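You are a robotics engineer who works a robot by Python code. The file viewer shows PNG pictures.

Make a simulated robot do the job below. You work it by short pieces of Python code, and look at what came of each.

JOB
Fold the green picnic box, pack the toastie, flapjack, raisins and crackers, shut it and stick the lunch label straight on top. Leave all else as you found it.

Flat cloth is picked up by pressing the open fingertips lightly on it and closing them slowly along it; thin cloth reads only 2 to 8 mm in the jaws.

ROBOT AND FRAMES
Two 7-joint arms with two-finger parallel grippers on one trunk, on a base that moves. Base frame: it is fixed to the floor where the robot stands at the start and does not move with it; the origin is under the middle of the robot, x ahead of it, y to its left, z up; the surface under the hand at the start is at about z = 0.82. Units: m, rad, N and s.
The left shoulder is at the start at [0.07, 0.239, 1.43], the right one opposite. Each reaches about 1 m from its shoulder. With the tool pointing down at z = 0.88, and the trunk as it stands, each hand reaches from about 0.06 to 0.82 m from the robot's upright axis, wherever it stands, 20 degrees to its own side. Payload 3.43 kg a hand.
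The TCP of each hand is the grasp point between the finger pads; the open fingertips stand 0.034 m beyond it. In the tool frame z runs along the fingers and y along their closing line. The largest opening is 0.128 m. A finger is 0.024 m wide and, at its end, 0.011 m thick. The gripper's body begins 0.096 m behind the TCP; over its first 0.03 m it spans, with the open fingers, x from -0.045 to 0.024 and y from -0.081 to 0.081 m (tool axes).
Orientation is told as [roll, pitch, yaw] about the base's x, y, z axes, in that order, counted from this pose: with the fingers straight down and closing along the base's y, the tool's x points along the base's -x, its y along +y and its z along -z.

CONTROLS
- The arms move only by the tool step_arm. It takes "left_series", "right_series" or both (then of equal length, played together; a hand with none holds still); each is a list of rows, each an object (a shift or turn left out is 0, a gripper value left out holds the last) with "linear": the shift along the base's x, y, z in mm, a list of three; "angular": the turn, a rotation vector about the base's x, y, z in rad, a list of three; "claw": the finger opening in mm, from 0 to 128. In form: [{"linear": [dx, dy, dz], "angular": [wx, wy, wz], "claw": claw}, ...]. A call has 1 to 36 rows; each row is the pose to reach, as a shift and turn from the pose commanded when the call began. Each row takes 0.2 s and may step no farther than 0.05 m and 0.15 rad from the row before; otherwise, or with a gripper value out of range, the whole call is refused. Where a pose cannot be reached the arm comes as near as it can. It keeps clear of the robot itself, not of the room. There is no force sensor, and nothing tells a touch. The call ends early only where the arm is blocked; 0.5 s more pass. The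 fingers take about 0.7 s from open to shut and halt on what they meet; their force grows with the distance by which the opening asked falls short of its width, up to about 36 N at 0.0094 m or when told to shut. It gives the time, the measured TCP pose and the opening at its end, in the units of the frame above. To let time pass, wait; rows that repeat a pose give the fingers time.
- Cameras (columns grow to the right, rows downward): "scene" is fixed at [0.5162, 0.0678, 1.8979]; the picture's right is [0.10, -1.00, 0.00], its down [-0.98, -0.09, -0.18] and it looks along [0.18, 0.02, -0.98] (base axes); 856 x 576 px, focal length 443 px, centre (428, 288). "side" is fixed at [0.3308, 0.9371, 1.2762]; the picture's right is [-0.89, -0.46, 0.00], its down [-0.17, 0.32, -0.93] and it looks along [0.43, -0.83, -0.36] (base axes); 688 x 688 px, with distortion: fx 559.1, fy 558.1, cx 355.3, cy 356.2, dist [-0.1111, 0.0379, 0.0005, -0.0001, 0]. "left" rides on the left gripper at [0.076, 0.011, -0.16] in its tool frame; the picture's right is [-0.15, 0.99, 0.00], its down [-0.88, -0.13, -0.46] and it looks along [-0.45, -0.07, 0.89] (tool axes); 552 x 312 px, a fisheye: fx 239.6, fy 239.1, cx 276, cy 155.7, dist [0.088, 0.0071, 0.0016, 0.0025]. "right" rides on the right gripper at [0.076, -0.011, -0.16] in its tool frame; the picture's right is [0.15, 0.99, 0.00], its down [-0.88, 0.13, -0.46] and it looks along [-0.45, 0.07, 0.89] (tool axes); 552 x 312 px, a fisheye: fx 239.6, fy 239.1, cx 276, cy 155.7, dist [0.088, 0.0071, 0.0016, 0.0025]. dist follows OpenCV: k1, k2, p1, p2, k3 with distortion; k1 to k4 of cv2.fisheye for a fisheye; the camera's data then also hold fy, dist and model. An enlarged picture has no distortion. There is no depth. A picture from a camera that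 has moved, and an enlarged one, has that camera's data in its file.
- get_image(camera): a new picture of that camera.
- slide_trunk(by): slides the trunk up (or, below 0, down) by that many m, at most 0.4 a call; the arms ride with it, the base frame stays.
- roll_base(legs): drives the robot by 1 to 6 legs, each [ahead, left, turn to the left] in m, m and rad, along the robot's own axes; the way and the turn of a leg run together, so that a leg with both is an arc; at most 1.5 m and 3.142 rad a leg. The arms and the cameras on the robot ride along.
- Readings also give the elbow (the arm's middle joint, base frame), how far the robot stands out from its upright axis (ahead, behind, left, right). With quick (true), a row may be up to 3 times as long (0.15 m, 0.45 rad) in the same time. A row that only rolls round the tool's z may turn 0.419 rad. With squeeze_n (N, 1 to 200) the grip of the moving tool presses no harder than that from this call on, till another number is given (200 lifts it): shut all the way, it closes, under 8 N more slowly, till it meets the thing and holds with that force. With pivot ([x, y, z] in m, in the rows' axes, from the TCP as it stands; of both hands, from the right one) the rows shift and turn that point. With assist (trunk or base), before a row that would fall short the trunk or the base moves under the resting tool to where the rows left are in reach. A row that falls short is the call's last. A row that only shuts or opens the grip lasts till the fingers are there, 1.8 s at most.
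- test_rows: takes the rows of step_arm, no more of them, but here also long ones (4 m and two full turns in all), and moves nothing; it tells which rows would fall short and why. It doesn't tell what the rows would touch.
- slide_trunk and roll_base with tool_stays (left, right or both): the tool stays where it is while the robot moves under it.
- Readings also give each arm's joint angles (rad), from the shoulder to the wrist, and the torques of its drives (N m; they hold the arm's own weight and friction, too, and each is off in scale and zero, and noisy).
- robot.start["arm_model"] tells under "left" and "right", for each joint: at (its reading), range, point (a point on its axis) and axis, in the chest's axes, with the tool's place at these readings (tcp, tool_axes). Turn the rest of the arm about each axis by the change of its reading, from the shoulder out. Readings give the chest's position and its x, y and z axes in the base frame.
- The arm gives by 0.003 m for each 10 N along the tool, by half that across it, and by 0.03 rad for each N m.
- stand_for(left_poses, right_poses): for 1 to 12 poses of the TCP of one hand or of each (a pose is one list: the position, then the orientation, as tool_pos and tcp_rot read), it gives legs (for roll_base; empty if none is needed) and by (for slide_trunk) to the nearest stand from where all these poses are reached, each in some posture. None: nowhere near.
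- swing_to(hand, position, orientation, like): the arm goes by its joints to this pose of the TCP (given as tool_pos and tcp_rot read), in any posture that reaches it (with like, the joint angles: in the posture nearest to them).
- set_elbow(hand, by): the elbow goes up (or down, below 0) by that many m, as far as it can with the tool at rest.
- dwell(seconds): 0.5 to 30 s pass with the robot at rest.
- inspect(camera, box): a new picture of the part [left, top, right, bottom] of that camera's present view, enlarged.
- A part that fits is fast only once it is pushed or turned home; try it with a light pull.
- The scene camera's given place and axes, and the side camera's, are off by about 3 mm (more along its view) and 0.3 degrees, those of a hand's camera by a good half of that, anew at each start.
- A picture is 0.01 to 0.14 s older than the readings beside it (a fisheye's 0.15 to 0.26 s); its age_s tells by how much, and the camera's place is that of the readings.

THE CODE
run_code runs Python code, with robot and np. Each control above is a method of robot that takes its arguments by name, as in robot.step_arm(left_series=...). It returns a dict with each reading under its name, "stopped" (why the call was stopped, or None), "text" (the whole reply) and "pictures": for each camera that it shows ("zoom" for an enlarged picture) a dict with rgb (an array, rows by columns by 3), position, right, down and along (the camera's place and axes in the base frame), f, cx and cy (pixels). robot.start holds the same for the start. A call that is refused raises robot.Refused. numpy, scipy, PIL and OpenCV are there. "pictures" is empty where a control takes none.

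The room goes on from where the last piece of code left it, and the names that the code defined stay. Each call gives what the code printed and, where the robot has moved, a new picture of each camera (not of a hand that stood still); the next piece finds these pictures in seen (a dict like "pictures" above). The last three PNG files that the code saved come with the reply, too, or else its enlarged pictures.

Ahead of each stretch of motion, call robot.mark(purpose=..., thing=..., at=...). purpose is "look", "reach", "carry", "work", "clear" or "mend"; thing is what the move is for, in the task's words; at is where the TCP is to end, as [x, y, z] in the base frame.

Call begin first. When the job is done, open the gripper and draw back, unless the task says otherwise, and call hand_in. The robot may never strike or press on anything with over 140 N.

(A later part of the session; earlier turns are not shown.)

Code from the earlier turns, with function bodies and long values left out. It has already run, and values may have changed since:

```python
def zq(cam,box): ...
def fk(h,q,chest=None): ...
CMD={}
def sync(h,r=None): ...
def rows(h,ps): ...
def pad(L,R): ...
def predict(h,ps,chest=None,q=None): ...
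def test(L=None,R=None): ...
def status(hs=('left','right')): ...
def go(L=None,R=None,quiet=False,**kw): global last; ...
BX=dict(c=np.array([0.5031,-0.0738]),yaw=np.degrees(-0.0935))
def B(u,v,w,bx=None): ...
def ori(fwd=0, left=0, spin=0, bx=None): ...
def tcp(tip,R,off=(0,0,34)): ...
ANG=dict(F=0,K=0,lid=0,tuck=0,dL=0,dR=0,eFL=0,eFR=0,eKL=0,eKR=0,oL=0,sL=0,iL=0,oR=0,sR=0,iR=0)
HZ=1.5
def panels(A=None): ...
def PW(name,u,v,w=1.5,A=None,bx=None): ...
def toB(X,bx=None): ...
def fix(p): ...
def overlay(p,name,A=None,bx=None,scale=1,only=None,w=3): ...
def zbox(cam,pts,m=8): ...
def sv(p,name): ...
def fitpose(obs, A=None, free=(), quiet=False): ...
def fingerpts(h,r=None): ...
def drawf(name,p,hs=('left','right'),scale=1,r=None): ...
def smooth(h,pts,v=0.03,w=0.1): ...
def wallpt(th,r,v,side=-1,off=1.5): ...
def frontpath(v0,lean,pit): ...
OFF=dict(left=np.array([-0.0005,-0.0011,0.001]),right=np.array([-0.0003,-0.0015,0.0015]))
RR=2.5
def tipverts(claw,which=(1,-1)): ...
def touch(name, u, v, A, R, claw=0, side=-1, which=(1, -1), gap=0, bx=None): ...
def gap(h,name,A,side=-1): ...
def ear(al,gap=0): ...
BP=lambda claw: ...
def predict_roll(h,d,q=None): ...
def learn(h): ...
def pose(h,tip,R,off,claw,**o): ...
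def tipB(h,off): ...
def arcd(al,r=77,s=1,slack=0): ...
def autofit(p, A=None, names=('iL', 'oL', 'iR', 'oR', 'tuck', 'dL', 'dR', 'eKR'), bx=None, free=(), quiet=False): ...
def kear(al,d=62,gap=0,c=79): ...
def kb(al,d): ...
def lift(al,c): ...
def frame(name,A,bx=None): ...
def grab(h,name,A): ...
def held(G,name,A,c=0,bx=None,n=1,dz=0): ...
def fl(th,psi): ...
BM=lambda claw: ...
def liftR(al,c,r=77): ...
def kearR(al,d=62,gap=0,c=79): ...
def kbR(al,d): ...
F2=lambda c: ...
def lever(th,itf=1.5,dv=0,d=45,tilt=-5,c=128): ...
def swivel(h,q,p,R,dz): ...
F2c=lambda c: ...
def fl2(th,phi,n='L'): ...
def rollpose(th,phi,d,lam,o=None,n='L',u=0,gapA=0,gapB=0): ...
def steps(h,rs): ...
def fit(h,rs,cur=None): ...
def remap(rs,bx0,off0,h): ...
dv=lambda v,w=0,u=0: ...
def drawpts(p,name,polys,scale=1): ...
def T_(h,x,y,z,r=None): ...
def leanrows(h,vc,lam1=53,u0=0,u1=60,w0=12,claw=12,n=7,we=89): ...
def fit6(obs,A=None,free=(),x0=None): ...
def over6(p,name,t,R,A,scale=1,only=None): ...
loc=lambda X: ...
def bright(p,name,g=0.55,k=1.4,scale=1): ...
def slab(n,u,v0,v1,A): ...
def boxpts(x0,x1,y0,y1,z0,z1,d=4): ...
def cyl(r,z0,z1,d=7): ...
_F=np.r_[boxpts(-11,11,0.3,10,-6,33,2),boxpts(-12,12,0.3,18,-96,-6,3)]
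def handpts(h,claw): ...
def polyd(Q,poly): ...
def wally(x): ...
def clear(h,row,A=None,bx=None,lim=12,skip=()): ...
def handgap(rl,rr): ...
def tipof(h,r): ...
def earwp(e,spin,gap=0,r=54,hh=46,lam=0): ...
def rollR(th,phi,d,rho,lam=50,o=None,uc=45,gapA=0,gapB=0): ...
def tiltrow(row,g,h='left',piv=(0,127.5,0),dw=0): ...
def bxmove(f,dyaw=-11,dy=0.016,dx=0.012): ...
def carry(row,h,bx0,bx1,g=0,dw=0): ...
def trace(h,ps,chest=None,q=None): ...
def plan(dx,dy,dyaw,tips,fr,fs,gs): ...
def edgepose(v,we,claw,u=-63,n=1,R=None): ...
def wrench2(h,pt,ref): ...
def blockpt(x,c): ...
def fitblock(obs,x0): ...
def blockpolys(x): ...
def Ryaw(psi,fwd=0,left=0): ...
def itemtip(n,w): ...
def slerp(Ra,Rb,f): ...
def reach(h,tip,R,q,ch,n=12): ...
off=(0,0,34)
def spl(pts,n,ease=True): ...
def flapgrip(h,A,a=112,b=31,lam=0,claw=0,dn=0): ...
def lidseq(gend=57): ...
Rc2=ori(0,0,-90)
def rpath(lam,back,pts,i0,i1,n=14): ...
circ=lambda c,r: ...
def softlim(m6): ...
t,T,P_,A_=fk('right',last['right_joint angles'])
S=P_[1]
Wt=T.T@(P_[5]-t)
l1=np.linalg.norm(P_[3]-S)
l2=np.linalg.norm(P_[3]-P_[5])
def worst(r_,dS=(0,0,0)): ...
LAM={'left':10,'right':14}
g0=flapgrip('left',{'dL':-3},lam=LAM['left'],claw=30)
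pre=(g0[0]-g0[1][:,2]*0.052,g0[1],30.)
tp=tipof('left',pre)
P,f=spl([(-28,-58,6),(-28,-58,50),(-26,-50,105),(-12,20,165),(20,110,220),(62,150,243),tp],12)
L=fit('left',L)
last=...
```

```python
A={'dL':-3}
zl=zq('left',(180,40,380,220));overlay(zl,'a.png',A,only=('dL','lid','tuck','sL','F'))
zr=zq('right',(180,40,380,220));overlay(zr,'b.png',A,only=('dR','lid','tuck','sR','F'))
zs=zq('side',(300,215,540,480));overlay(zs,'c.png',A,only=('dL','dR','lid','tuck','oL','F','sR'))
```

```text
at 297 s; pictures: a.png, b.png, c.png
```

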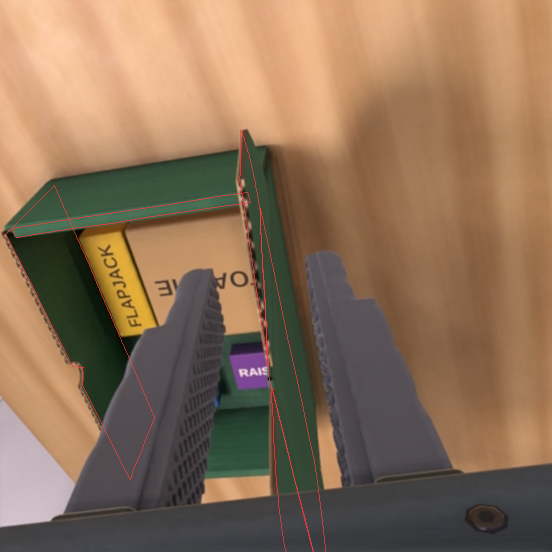

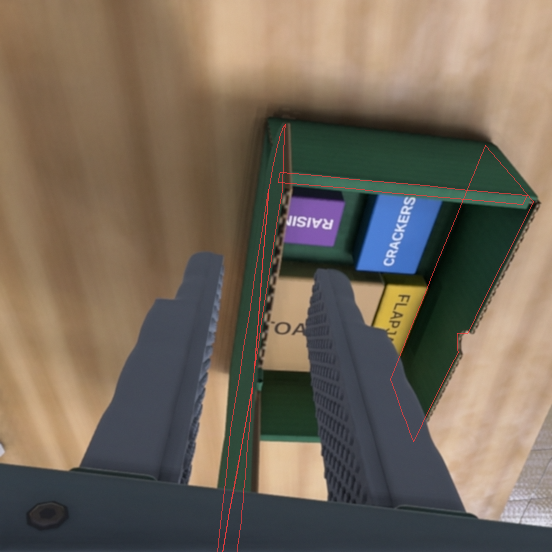

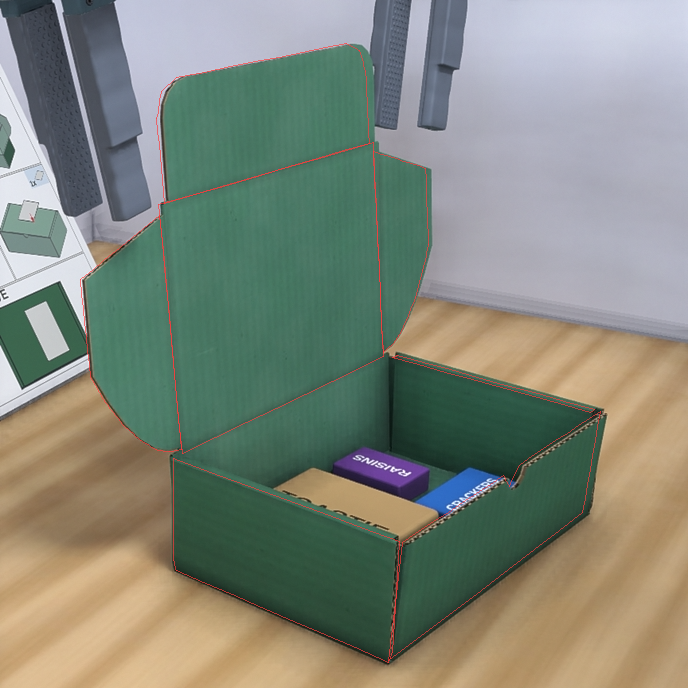

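```python
A0={'dL':-3,'dR':1}
CMD['left'][2]=30.;CMD['right'][2]=30.
G={}
for h in('left','right'):
    g=flapgrip(h,A0,lam=LAM[h],claw=16,dn=0.5 if h=='right' else 0)
    G[h]=fit(h,[(g[0]-g[1][:,2]*0.034,g[1],26.),(g[0]-g[1][:,2]*0.012,g[1],20.),g])
    print([clear(h,r_,A0,lim=10) for r_ in G[h]])
robot.mark(purpose='reach',thing='dust flaps of the green picnic box',at=G['left'][-1][0].tolist())
if go(G['left'],G['right']):
    go([(CMD['left'][0],CMD['left'][1],0.)],[(CMD['right'][0],CMD['right'][1],0.)],squeeze_n=200)
print(tipB('left',off),tipB('right',off))
```

```text
[{}, {'f+/dL': 8.9, 'f-/dL': 8.9}, {'f+/dL': 6.9, 'f-/dL': 6.9}]
[{}, {'f+/dR': 9.4, 'f-/dR': 8.4}, {'f+/dR': 7.4, 'f-/dR': 6.4}]
left pos [0.7334 0.24   1.0437] err mm [ 0.5 -1.2 -0.1] rot err [ 0.    -0.004  0.001] open 0.0161 elbow [0.5682, 0.5426, 1.3414] q [ 1.37 -0.14 -1.66  0.87  1.67 -1.35 -0.85]
right pos [ 0.6593 -0.0575  1.0445] err mm [ 0.6 -1.7  0.9] rot err [-0.     0.006  0.002] open 0.0162 elbow [0.3367, -0.1785, 1.2369] q [ 0.64  0.95 -0.55  1.54  1.34 -1.7  -0.99]
t 298.9 out [0.742, 0.299, 0.304, 0.663] base [0.0921, 0.4006, -0.003] chest [0.0953, 0.3957, 1.4306]
left pos [0.7332 0.2395 1.0437] err mm [ 0.3 -1.7 -0.1] rot err [ 0.    -0.004  0.003] open 0.0019 elbow [0.5675, 0.5421, 1.3422] q [ 1.37 -0.14 -1.67  0.88  1.66 -1.35 -0.85]
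right pos [ 0.6595 -0.0578  1.0442] err mm [ 0.8 -2.   0.6] rot err [ 0.    -0.004  0.003] open 0.0017 elbow [0.3342, -0.1828, 1.2354] q [ 0.64  0.96 -0.54  1.55  1.34 -1.7  -0.99]
t 300.1 out [0.741, 0.299, 0.304, 0.664] base [0.0921, 0.4006, -0.003] chest [0.0955, 0.3955, 1.4306]
[101.2505 144.4405 190.6582] [  99.2083 -147.7337  191.6126]
at 300 s; pictures: scene, right, left, side
```

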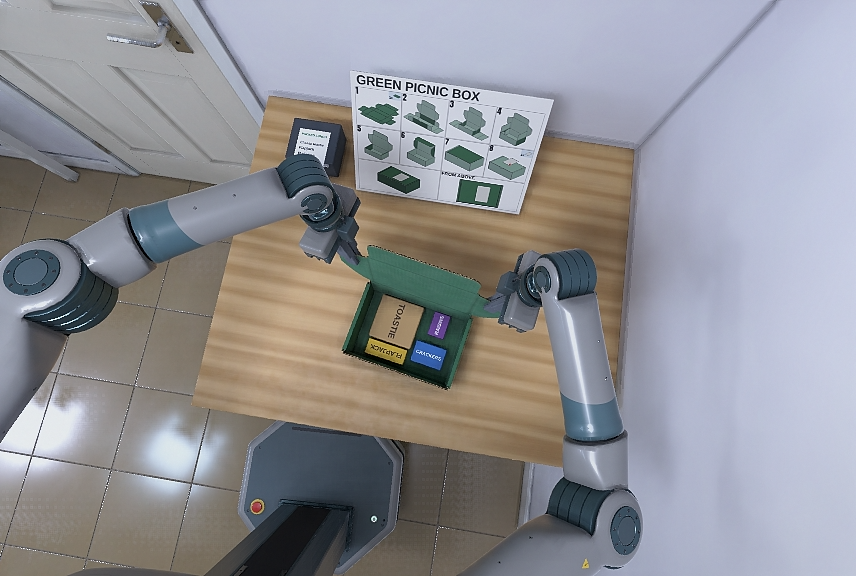

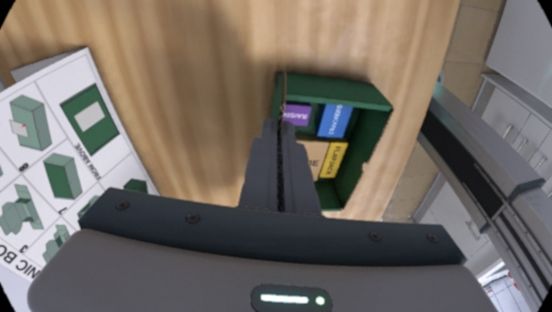

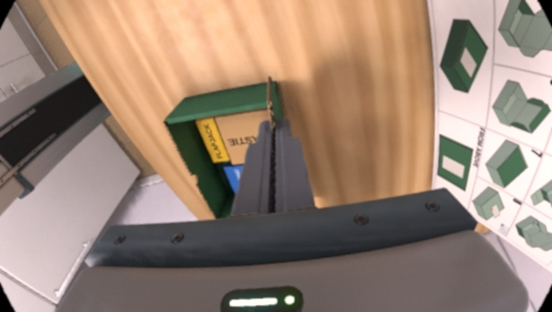

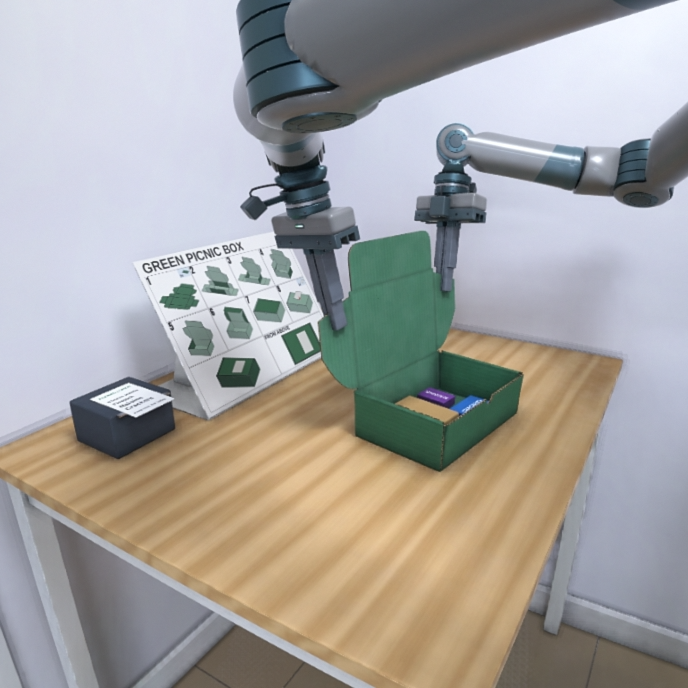

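```python
print(HZ)
GL=grab('left','dL',A0);GR=grab('right','dR',A0)
seq=[{'dL':-3+98*f,'dR':1+94*f,'lid':-3.7+15*f} for f in np.linspace(0,1,15)[1:]]
L=[held(GL,'dL',A)[:3] for A in seq];Rw=[held(GR,'dR',A)[:3] for A in seq]
print(steps('left',L)[-2:],steps('right',Rw)[-2:],handgap(L[-1],Rw[-1]))
print(clear('left',L[-1],seq[-1],skip=('dL',)),clear('right',Rw[-1],seq[-1],skip=('dR',)))
t=robot.test_rows(left_series=rows('left',L),right_series=rows('right',Rw))['text'];print(t)
if 'every row is in reach' in t:
    robot.mark(purpose='work',thing='dust flaps of the green picnic box',at=L[-1][0].tolist())
    ref=last
    go(fit('left',L),fit('right',Rw))
    A1=seq[-1]
    zs=zq('side',(300,215,540,480));overlay(zs,'c.png',A1,only=('dL','dR','lid','tuck','oL','F','sR'))
    zc=zq('scene',(310,230,520,400));overlay(zc,'a.png',A1,only=('dL','dR','lid','tuck','sL','F','sR'))
```

```text
1.5
[(np.float64(5.5), 0.124), (np.float64(5.2), 0.124)] [(np.float64(5.6), 0.119), (np.float64(5.3), 0.119)] 75
{} {}
every row is in reach
left pos [0.6498 0.2211 1.0401] err mm [0.4 1.2 2. ] rot err [ 0.002  0.004 -0.005] open 0.0019 elbow [0.5746, 0.564, 1.346] q [ 1.4  -0.09 -1.81  1.54  1.07 -1.34  1.6 ]
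right pos [0.5955 0.0054 1.0383] err mm [0.  1.7 1. ] rot err [0.006 0.004 0.002] open 0.0017 elbow [0.2503, -0.1639, 1.1625] q [ 0.22  0.88 -0.33  2.22  0.66 -1.7   0.98]
t 303.5 out [0.583, 0.299, 0.302, 0.654] base [0.0921, 0.4006, -0.003] chest [0.094, 0.3958, 1.4273]
at 303 s; pictures: scene, right, left, side, c.png, a.png
```

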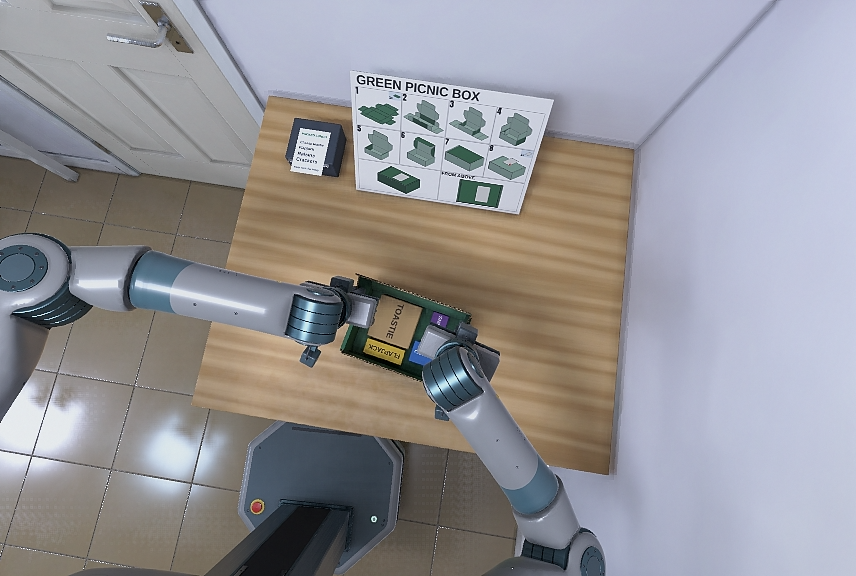

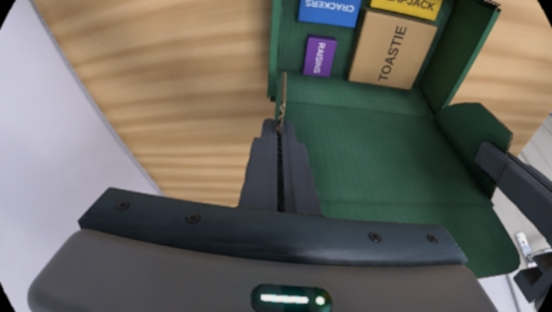

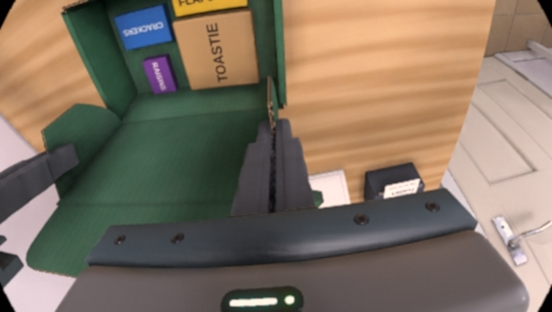

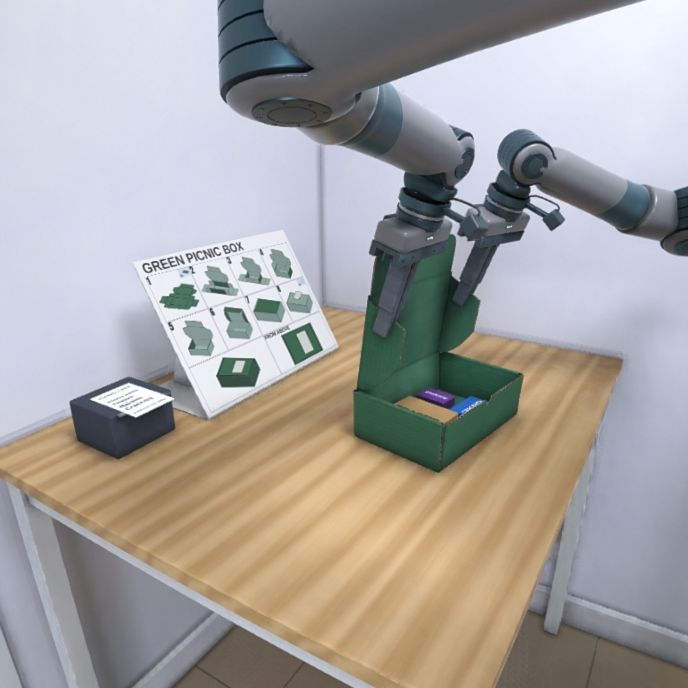

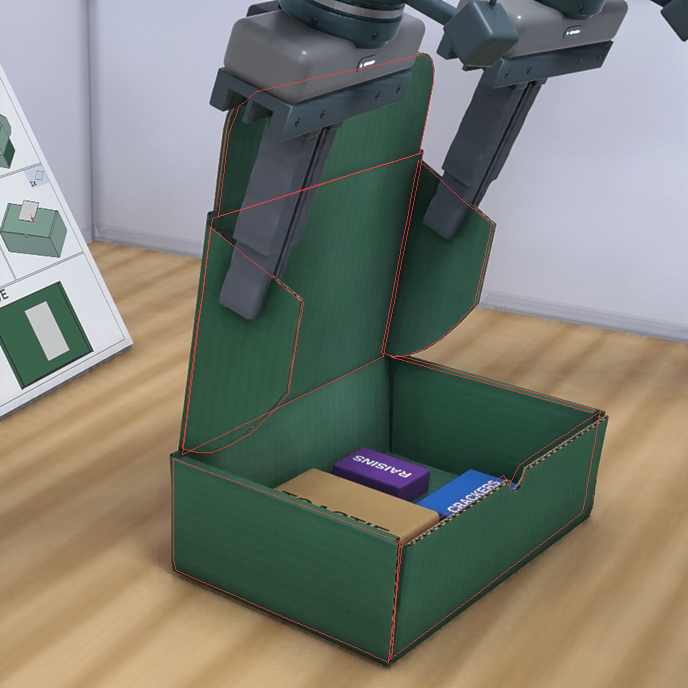

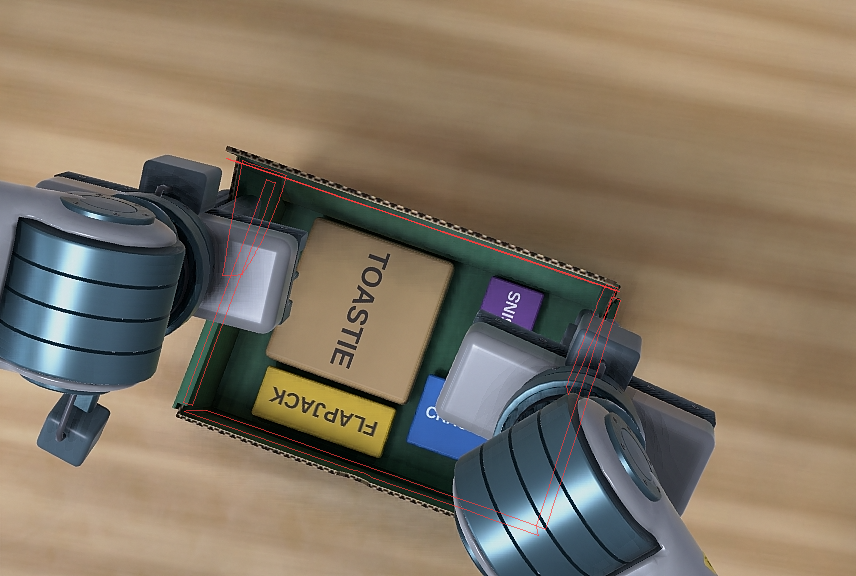

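```python
seq=[{'dL':95,'dR':95,'lid':g} for g in np.linspace(11.3,57,10)[1:]]
L=[held(GL,'dL',A)[:3] for A in seq];Rw=[held(GR,'dR',A)[:3] for A in seq]
print(steps('left',L)[-2:],steps('right',Rw)[-2:],handgap(L[-1],Rw[-1]))
print(clear('left',L[-1],seq[-1],skip=('dL',),lim=25),clear('right',Rw[-1],seq[-1],skip=('dR',),lim=25))
t=robot.test_rows(left_series=rows('left',L),right_series=rows('right',Rw))['text'];print(t)
predict('left',L);predict('right',Rw)
if 'every row is in reach' in t:
    robot.mark(purpose='work',thing='lid of the green picnic box',at=L[-1][0].tolist())
    ref=last
    go(fit('left',L),fit('right',Rw))
    A1=seq[-1]
    zs=zq('side',(320,250,560,490));overlay(zs,'c.png',A1,only=('dL','dR','lid','tuck','oL','F','sR'))
    zc=zq('scene',(310,250,520,420));overlay(zc,'a.png',A1,only=('dL','dR','lid','tuck','sL','F','sR'))
```

```text
[(np.float64(13.3), 0.089), (np.float64(13.3), 0.089)] [(np.float64(13.3), 0.089), (np.float64(13.3), 0.089)] 75
{'body/tuck': 18.9, 'f+/lid': 18.9, 'f-/lid': 18.0, 'f-/tuck': 23.8} {'body/tuck': 24.3, 'f+/lid': 18.2, 'f-/lid': 19.1}
every row is in reach
left pred q [ 1.14 -0.2  -2.31  1.74  0.02 -1.73  2.3 ] err 0.0000 elbow end [0.5256 0.5244 1.2335] y range 0.524 0.566
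right pred q [-0.49  0.63 -0.3   2.18 -0.77 -0.84  1.41] err 0.0000 elbow end [ 0.0174 -0.0888  1.1017] y range -0.171 -0.089
left pos [0.569  0.2377 0.9555] err mm [-0.8 -1.3  0.2] rot err [0.007 0.008 0.002] open 0.0019 elbow [0.5141, 0.5515, 1.2076] q [ 1.06 -0.14 -2.21  1.74 -0.06 -1.73  2.17]
right pos [0.5184 0.0215 0.9558] err mm [ 1.4 -0.9  2.7] rot err [0.    0.003 0.009] open 0.0017 elbow [0.0121, -0.0814, 1.1043] q [-0.51  0.62 -0.28  2.18 -0.76 -0.82  1.4 ]
t 306.0 out [0.517, 0.299, 0.305, 0.568] base [0.0921, 0.4006, -0.003] chest [0.0922, 0.3969, 1.4306]
at 306 s; pictures: scene, right, left, side, c.png, a.png
```

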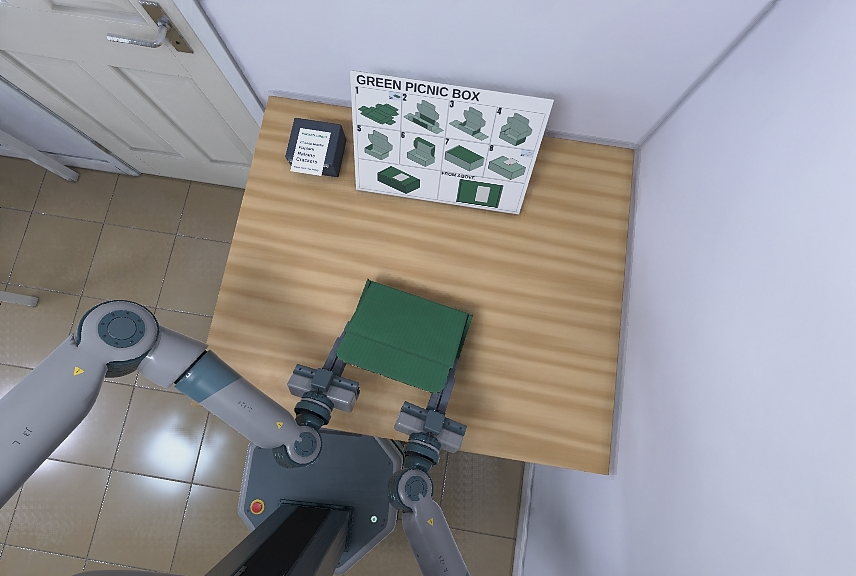

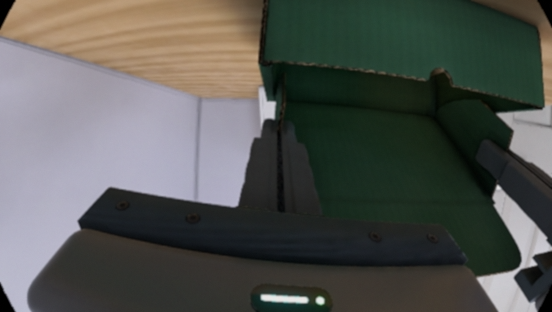

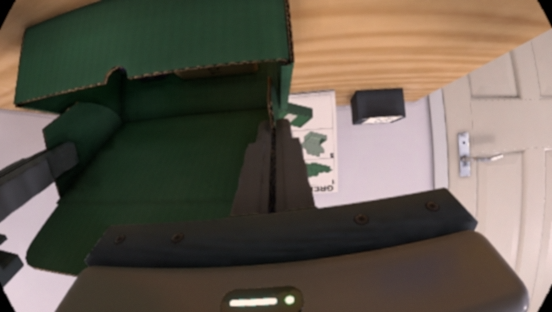

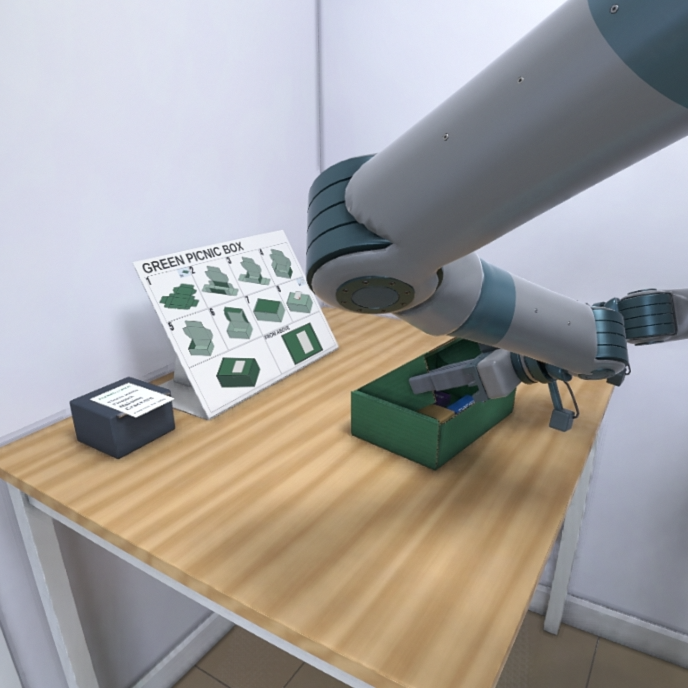

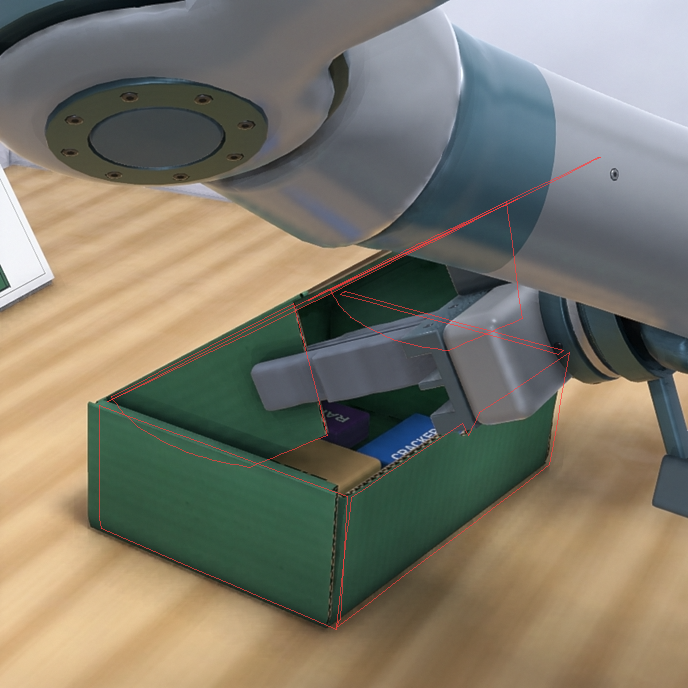

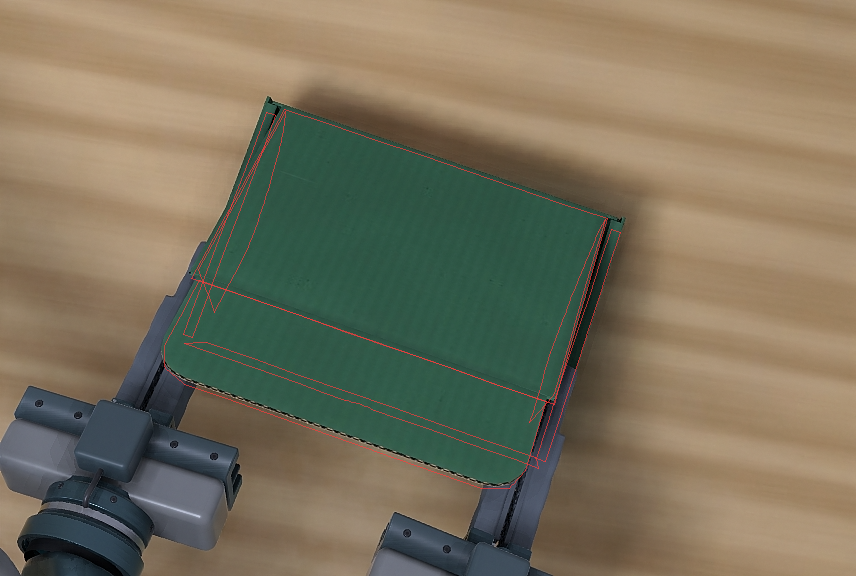

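```python
zl=zq('left',(200,0,360,160));bright(zl,'a.png',0.55,1.0,1)
zr=zq('right',(200,0,360,160));bright(zr,'b.png',0.55,1.0,1)
zs=zq('side',(335,360,535,480));bright(zs,'c.png',0.7,1.0,1)
```

```text
at 306 s; pictures: a.png, b.png, c.png
```

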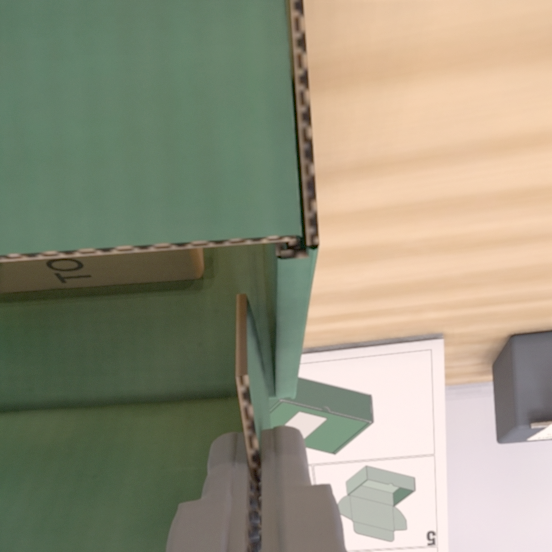

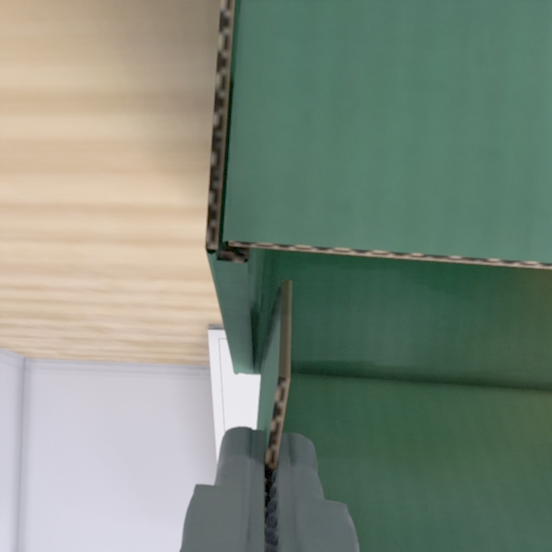

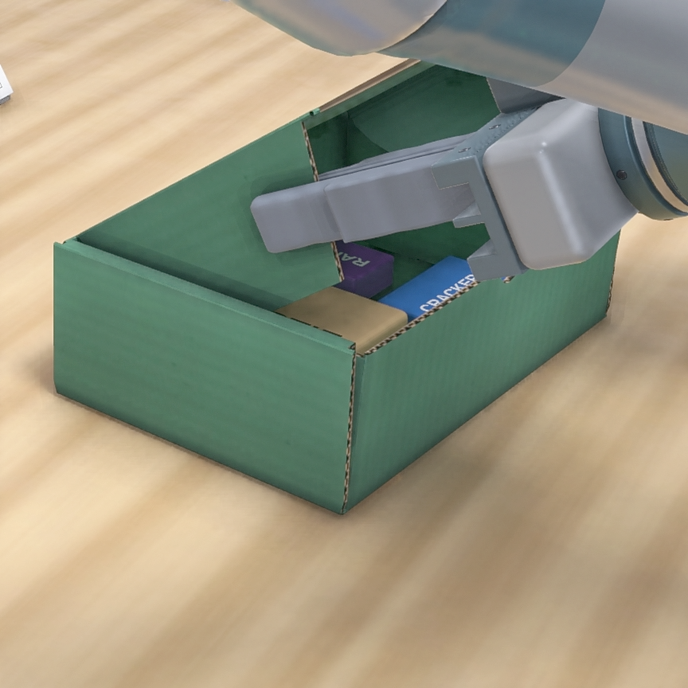

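```python
obs=[(zs,'oL',83,204.7,0,53,243),(zs,'oL',-83,204.7,0,354,344),(zl,'oL',-83,204.7,0,316,247),(zr,'oR',-83,-204.7,0,207,250),(zr,'F',-160,-123.2,0,226,242),(zl,'F',-160,123.2,0,298,238)]
bx,a=fitpose(obs,free=('F',))
robot.mark(purpose='clear',thing='dust flaps of the green picnic box',at=CMD['left'][0].tolist())
go([(CMD['left'][0],CMD['left'][1],19.)],[(CMD['right'][0],CMD['right'][1],19.)])
A1={'dL':89,'dR':89,'lid':52,'K':92}
zs=zq('side',(335,330,535,480));overlay(zs,'c.png',A1,bx=bx,only=('dL','dR','lid','tuck','oL','F','sR'))
zc=zq('scene',(310,260,520,410));overlay(zc,'a.png',A1,bx=bx,only=('dL','dR','lid','tuck','sL','F','sR'))
```

```text
{'c': array([0.6008, 0.1159]), 'yaw': np.float64(-14.047687560621046)} {'F': np.float64(86.0)} res [0.7 4.7 0.8 0.9 0.3 0.8]
left pos [0.5697 0.2392 0.9554] err mm [-0.1  0.2  0.1] rot err [ 0.004  0.002 -0.   ] open 0.0189 elbow [0.5168, 0.5501, 1.2064] q [ 1.06 -0.14 -2.21  1.74 -0.07 -1.73  2.17]
right pos [0.5171 0.0231 0.9544] err mm [0.1 0.7 1.3] rot err [ 0.     0.004 -0.003] open 0.0186 elbow [0.0125, -0.0801, 1.1036] q [-0.51  0.61 -0.28  2.18 -0.76 -0.83  1.4 ]
t 307.4 out [0.52, 0.299, 0.305, 0.564] base [0.0921, 0.4006, -0.003] chest [0.0918, 0.397, 1.4305]
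at 307 s; pictures: scene, right, left, side, c.png, a.png
```

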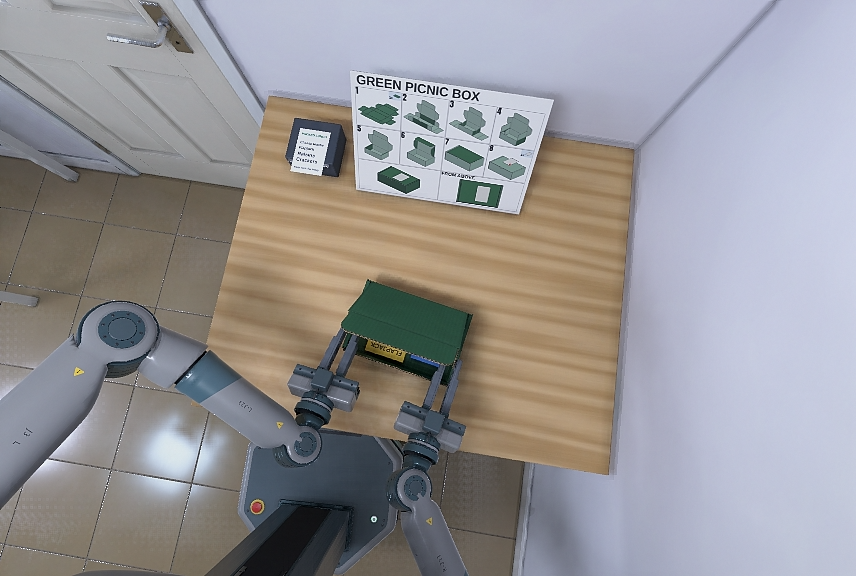

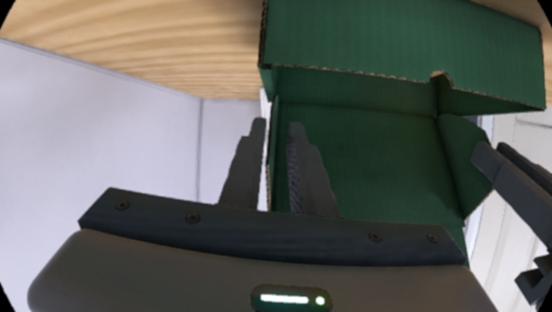

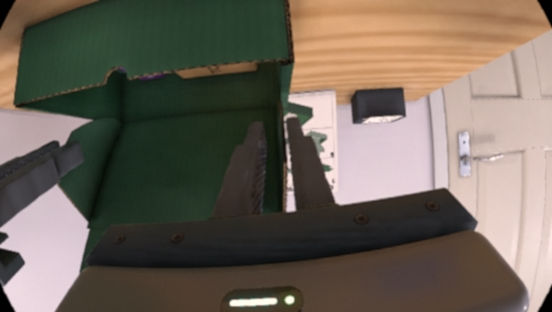

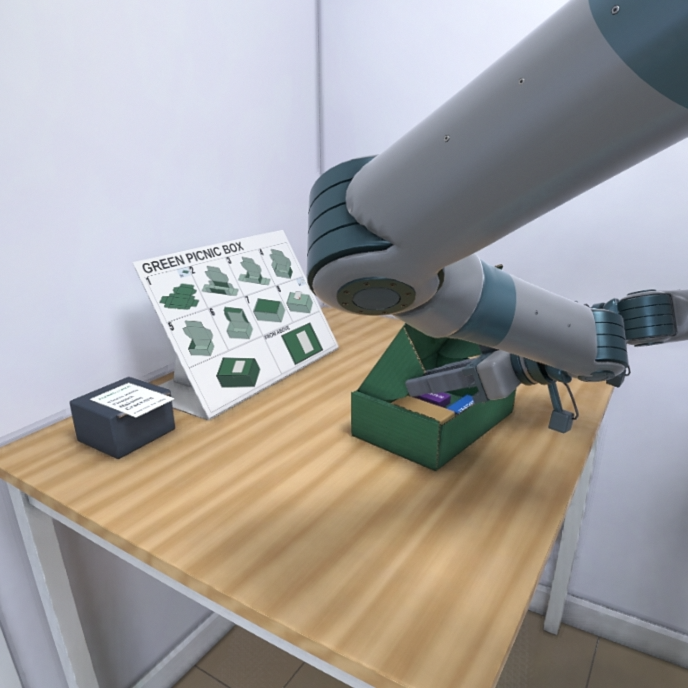

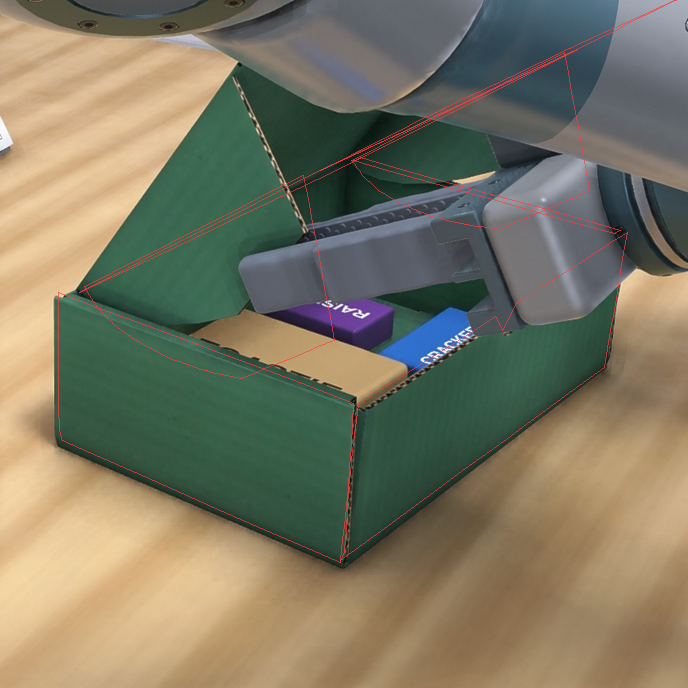

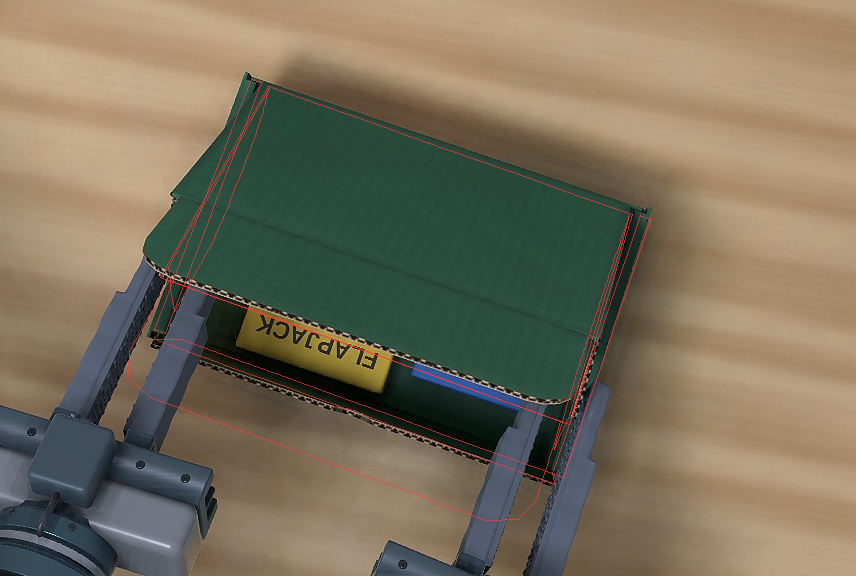

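```python
zl=zq('left',(215,50,365,220));bright(zl,'a.png',0.55,1.0,1)
zr=zq('right',(200,50,350,220));bright(zr,'b.png',0.55,1.0,1)
zs=zq('side',(340,320,460,440));bright(zs,'c.png',0.6,1.0,1)
```

```text
at 307 s; pictures: a.png, b.png, c.png
```

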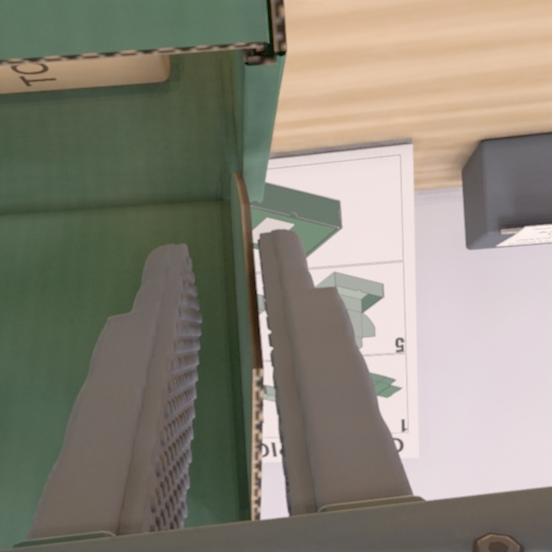

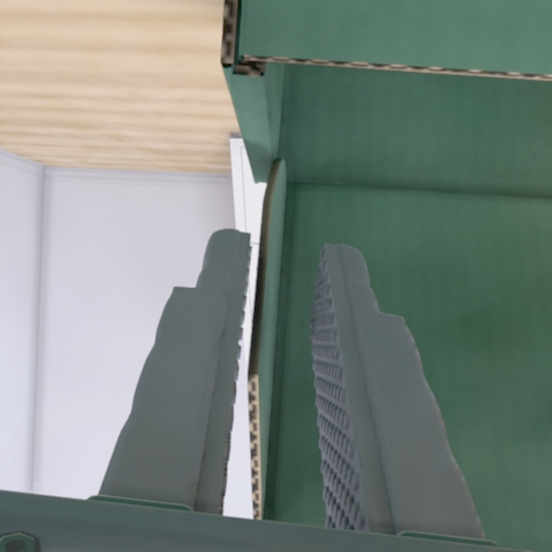

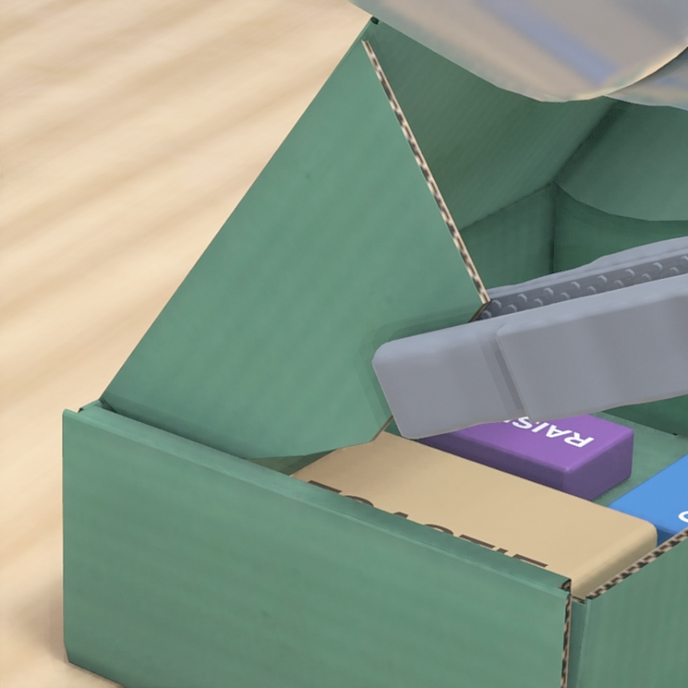

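```python
obs=[(zs,'oL',83,204.7,0,64,410),(zs,'oL',-83,204.7,0,570,581),(zl,'oL',-83,204.7,0,286,54),(zr,'oR',-83,-204.7,0,222,64),
     (zs,'dL',289,183.3,1.5,488,301),(zs,'dL',313,115,0,365,42),(zs,'dL',230,183.3,0,372,441),(zl,'dL',289,183.3,1.5,258,368),(zr,'dR',289,-183.3,1.5,254,374),
     (zc,'lid',319.5,115,0,171,195),(zc,'lid',319.5,-115,0,601,339),(zc,'K',160,123.2,0,252,77),(zc,'K',160,-123.2,0,643,209),(zr,'F',-160,-123.2,0,243,57)]
bx,a=fitpose(obs,{'dL':89,'dR':89,'lid':30,'K':90},free=('K','lid','dL','dR','F'))
overlay(zs,'c.png',a,bx=bx,only=('dL','dR','lid','tuck','oL','F','sR'))
overlay(zc,'a.png',a,bx=bx,only=('dL','dR','lid','tuck','sL','F','sR','K'))
print(RR,_F.min(0),_F.max(0))
for zz in(34,20,10,0,-20,-50,-90):
    m=np.abs(_F[:,2]-zz)<4;print(zz,_F[m].min(0)[:2],_F[m].max(0)[:2])
```

```text
{'c': array([0.6014, 0.1173]), 'yaw': np.float64(-13.037882612497306)} {'K': np.float64(91.2), 'lid': np.float64(33.4), 'dL': np.float64(87.6), 'dR': np.float64(88.0), 'F': np.float64(86.1)} res [1.  4.  0.7 1.1 0.3 1.4 1.1 1.2 0.7 1.1 1.1 0.7 0.9 1. ]
2.5 [-12.    0.3 -96. ] [12. 18. 33.]
34 [-11.    0.3] [11. 10.]
20 [-11.    0.3] [11. 10.]
10 [-11.    0.3] [11. 10.]
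0 [-11.    0.3] [11. 10.]
-20 [-12.    0.3] [12. 18.]
-50 [-12.    0.3] [12. 18.]
-90 [-12.    0.3] [12. 18.]
at 307 s; pictures: c.png, a.png
```

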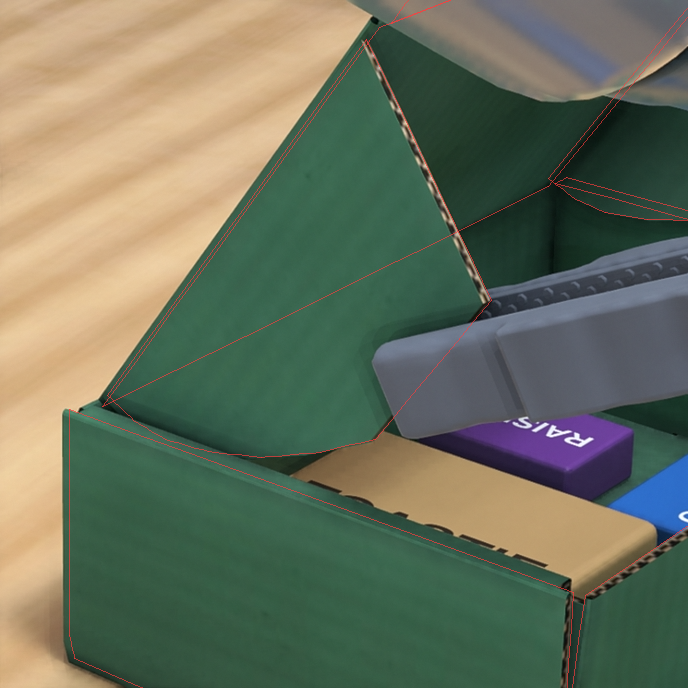

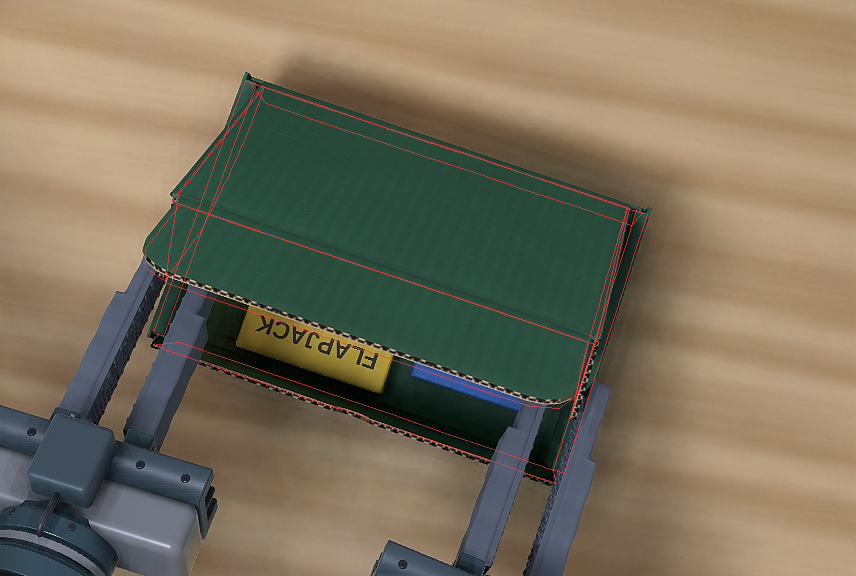

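```python
BX.update(bx);ANG.update(a);print(ANG['K'],ANG['lid'])
for h in('left','right'): OFF[h]=np.zeros(3)
tl=tipof('left',CMD['left']);tr=tipof('right',CMD['right']);print(tl,tr)
RL0=CMD['left'][1];RR0=CMD['right'][1]
zl_=(toB(B(0,0,0)+RL0[:,2])-0)/1000;zr_=(toB(B(0,0,0)+RR0[:,2]))/1000
RT=ori(10,0,0);RS=ori(-10,0,0)
A_=dict(ANG)
c0=touch('tuck',319.5+54,0,A_,RT,19,gap=12);t0=toB(c0+RT[:,2]*.034);print(t0)
P,f=spl([tl,tl-zl_*25,tl-zl_*50,(-105,98,185),(-108,60,255),(-80,20,298),(t0[0]-8,2,t0[2]+32),t0],15)
L=[]
for i,p_ in enumerate(P):
    R_=slerp(RL0,RT,np.clip((i-1)/11,0,1));L.append((tcp(B(*p_),R_),R_,19.))
P,f=spl([tr,tr-zr_*25,tr-zr_*48+[0,-4,0],(-78,-160,148),(-20,-212,160),(70,-200,160),(112,-120,140),(108,-55,112),(98,-40,66)],15)
Rw=[]
for i,p_ in enumerate(P):
    R_=slerp(RR0,RS,np.clip((i-2)/10,0,1));Rw.append((tcp(B(*p_),R_),R_,19. if i<6 else min(90.,19+12*(i-5))))
L=fit('left',L);Rw=fit('right',Rw);Lp,Rp_=pad(L,Rw)
for a_,b_ in zip(Lp,Rp_): print(tipof('left',a_),clear('left',a_,lim=20),tipof('right',b_),clear('right',b_,lim=20),handgap(a_,b_))
test(L,Rw);softlim(1.785);q,E=trace('right',Rw);print((E[:,1]-wally(E[:,0])).round(3),q);q,E=trace('left',L);print(E[-1],q);softlim(2.01)
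```

```text
91.21891300611186 33.37463205623558
[-27.7 111.8 120.5] [ -29.3 -112.3  120.6]
[-20.4642  -0.     267.0619]
[-39.6 111.6 126.5] {'f+/dL': 2.6, 'f-/dL': 13.5} [ -46.5 -111.7  127.6] {'f+/dR': 13.1, 'f-/dR': 3.8} 74
[-61.8 111.7 136.6] {'f+/dL': 9.5, 'f-/dL': 15.8} [ -76.8 -117.7  140.1] {} 81
[-82.  110.  149.6] {} [ -80.1 -152.2  146.9] {} 115
[-97.  104.3 168.3] {} [ -63.9 -185.5  152.5] {} 143
[-106.6   96.   189.8] {} [ -36.5 -206.   157.8] {} 163
[-110.9   86.1  211.8] {} [  -2.4 -215.4  161.6] {} 175
[-111.1   74.5  233.3] {} [  33.5 -214.4  162.7] {} 175
[-108.2   60.9  253.8] {} [  65.9 -202.6  160.6] {} 166
[-103.    45.5  272.6] {} [  90.2 -180.3  155.1] {} 156
[-92.8  30.1 288.6] {} [ 105.6 -149.7  147.2] {} 144
[-74.2  16.9 300.7] {} [ 112.6 -114.3  138.7] {} 112
[-48.8   7.4 306. ] {} [112.3 -79.1 128.5] {} 77
[-28.3   2.  298.9] {} [107.5 -53.3 109.7] {} 58
[-21.7   0.3 280.6] {'f+/tuck': 19.3, 'f-/tuck': 19.3} [101.7 -43.2  83.7] {'f+/K': 11.7, 'f+/lid': 11.5, 'f-/K': 11.7, 'f-/lid': 11.5} 42
[-20.5  -0.  267.1] {'f+/tuck': 12.6, 'f-/tuck': 12.6} [ 98. -40.  66.] {'f+/K': 5.7, 'f+/lid': 8.1, 'f-/K': 5.7, 'f-/lid': 8.1} 36
n rows 15 every row is in reach
left pred q [ 1.23 -0.32 -1.42  1.38  1.03 -1.72  1.39] err 0.0002 elbow end [0.5314 0.4674 1.3052] y range 0.467 0.55
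right pred q [ 0.71  0.59 -0.75  1.3   0.96 -1.73  0.64] err 0.0001 elbow end [ 0.414  -0.0642  1.1678] y range -0.248 -0.064
[0.285 0.281 0.257 0.197 0.153 0.129 0.127 0.143 0.17  0.203 0.24  0.277 0.3   0.309 0.313] [ 0.7664  0.6308 -0.8764  1.2962  1.0449 -1.6654  0.6804]
[0.5386 0.4697 1.3253] [ 1.292  -0.3165 -1.4884  1.3804  1.1049 -1.6566  1.4277]
at 307 s; pictures: scene, side
```

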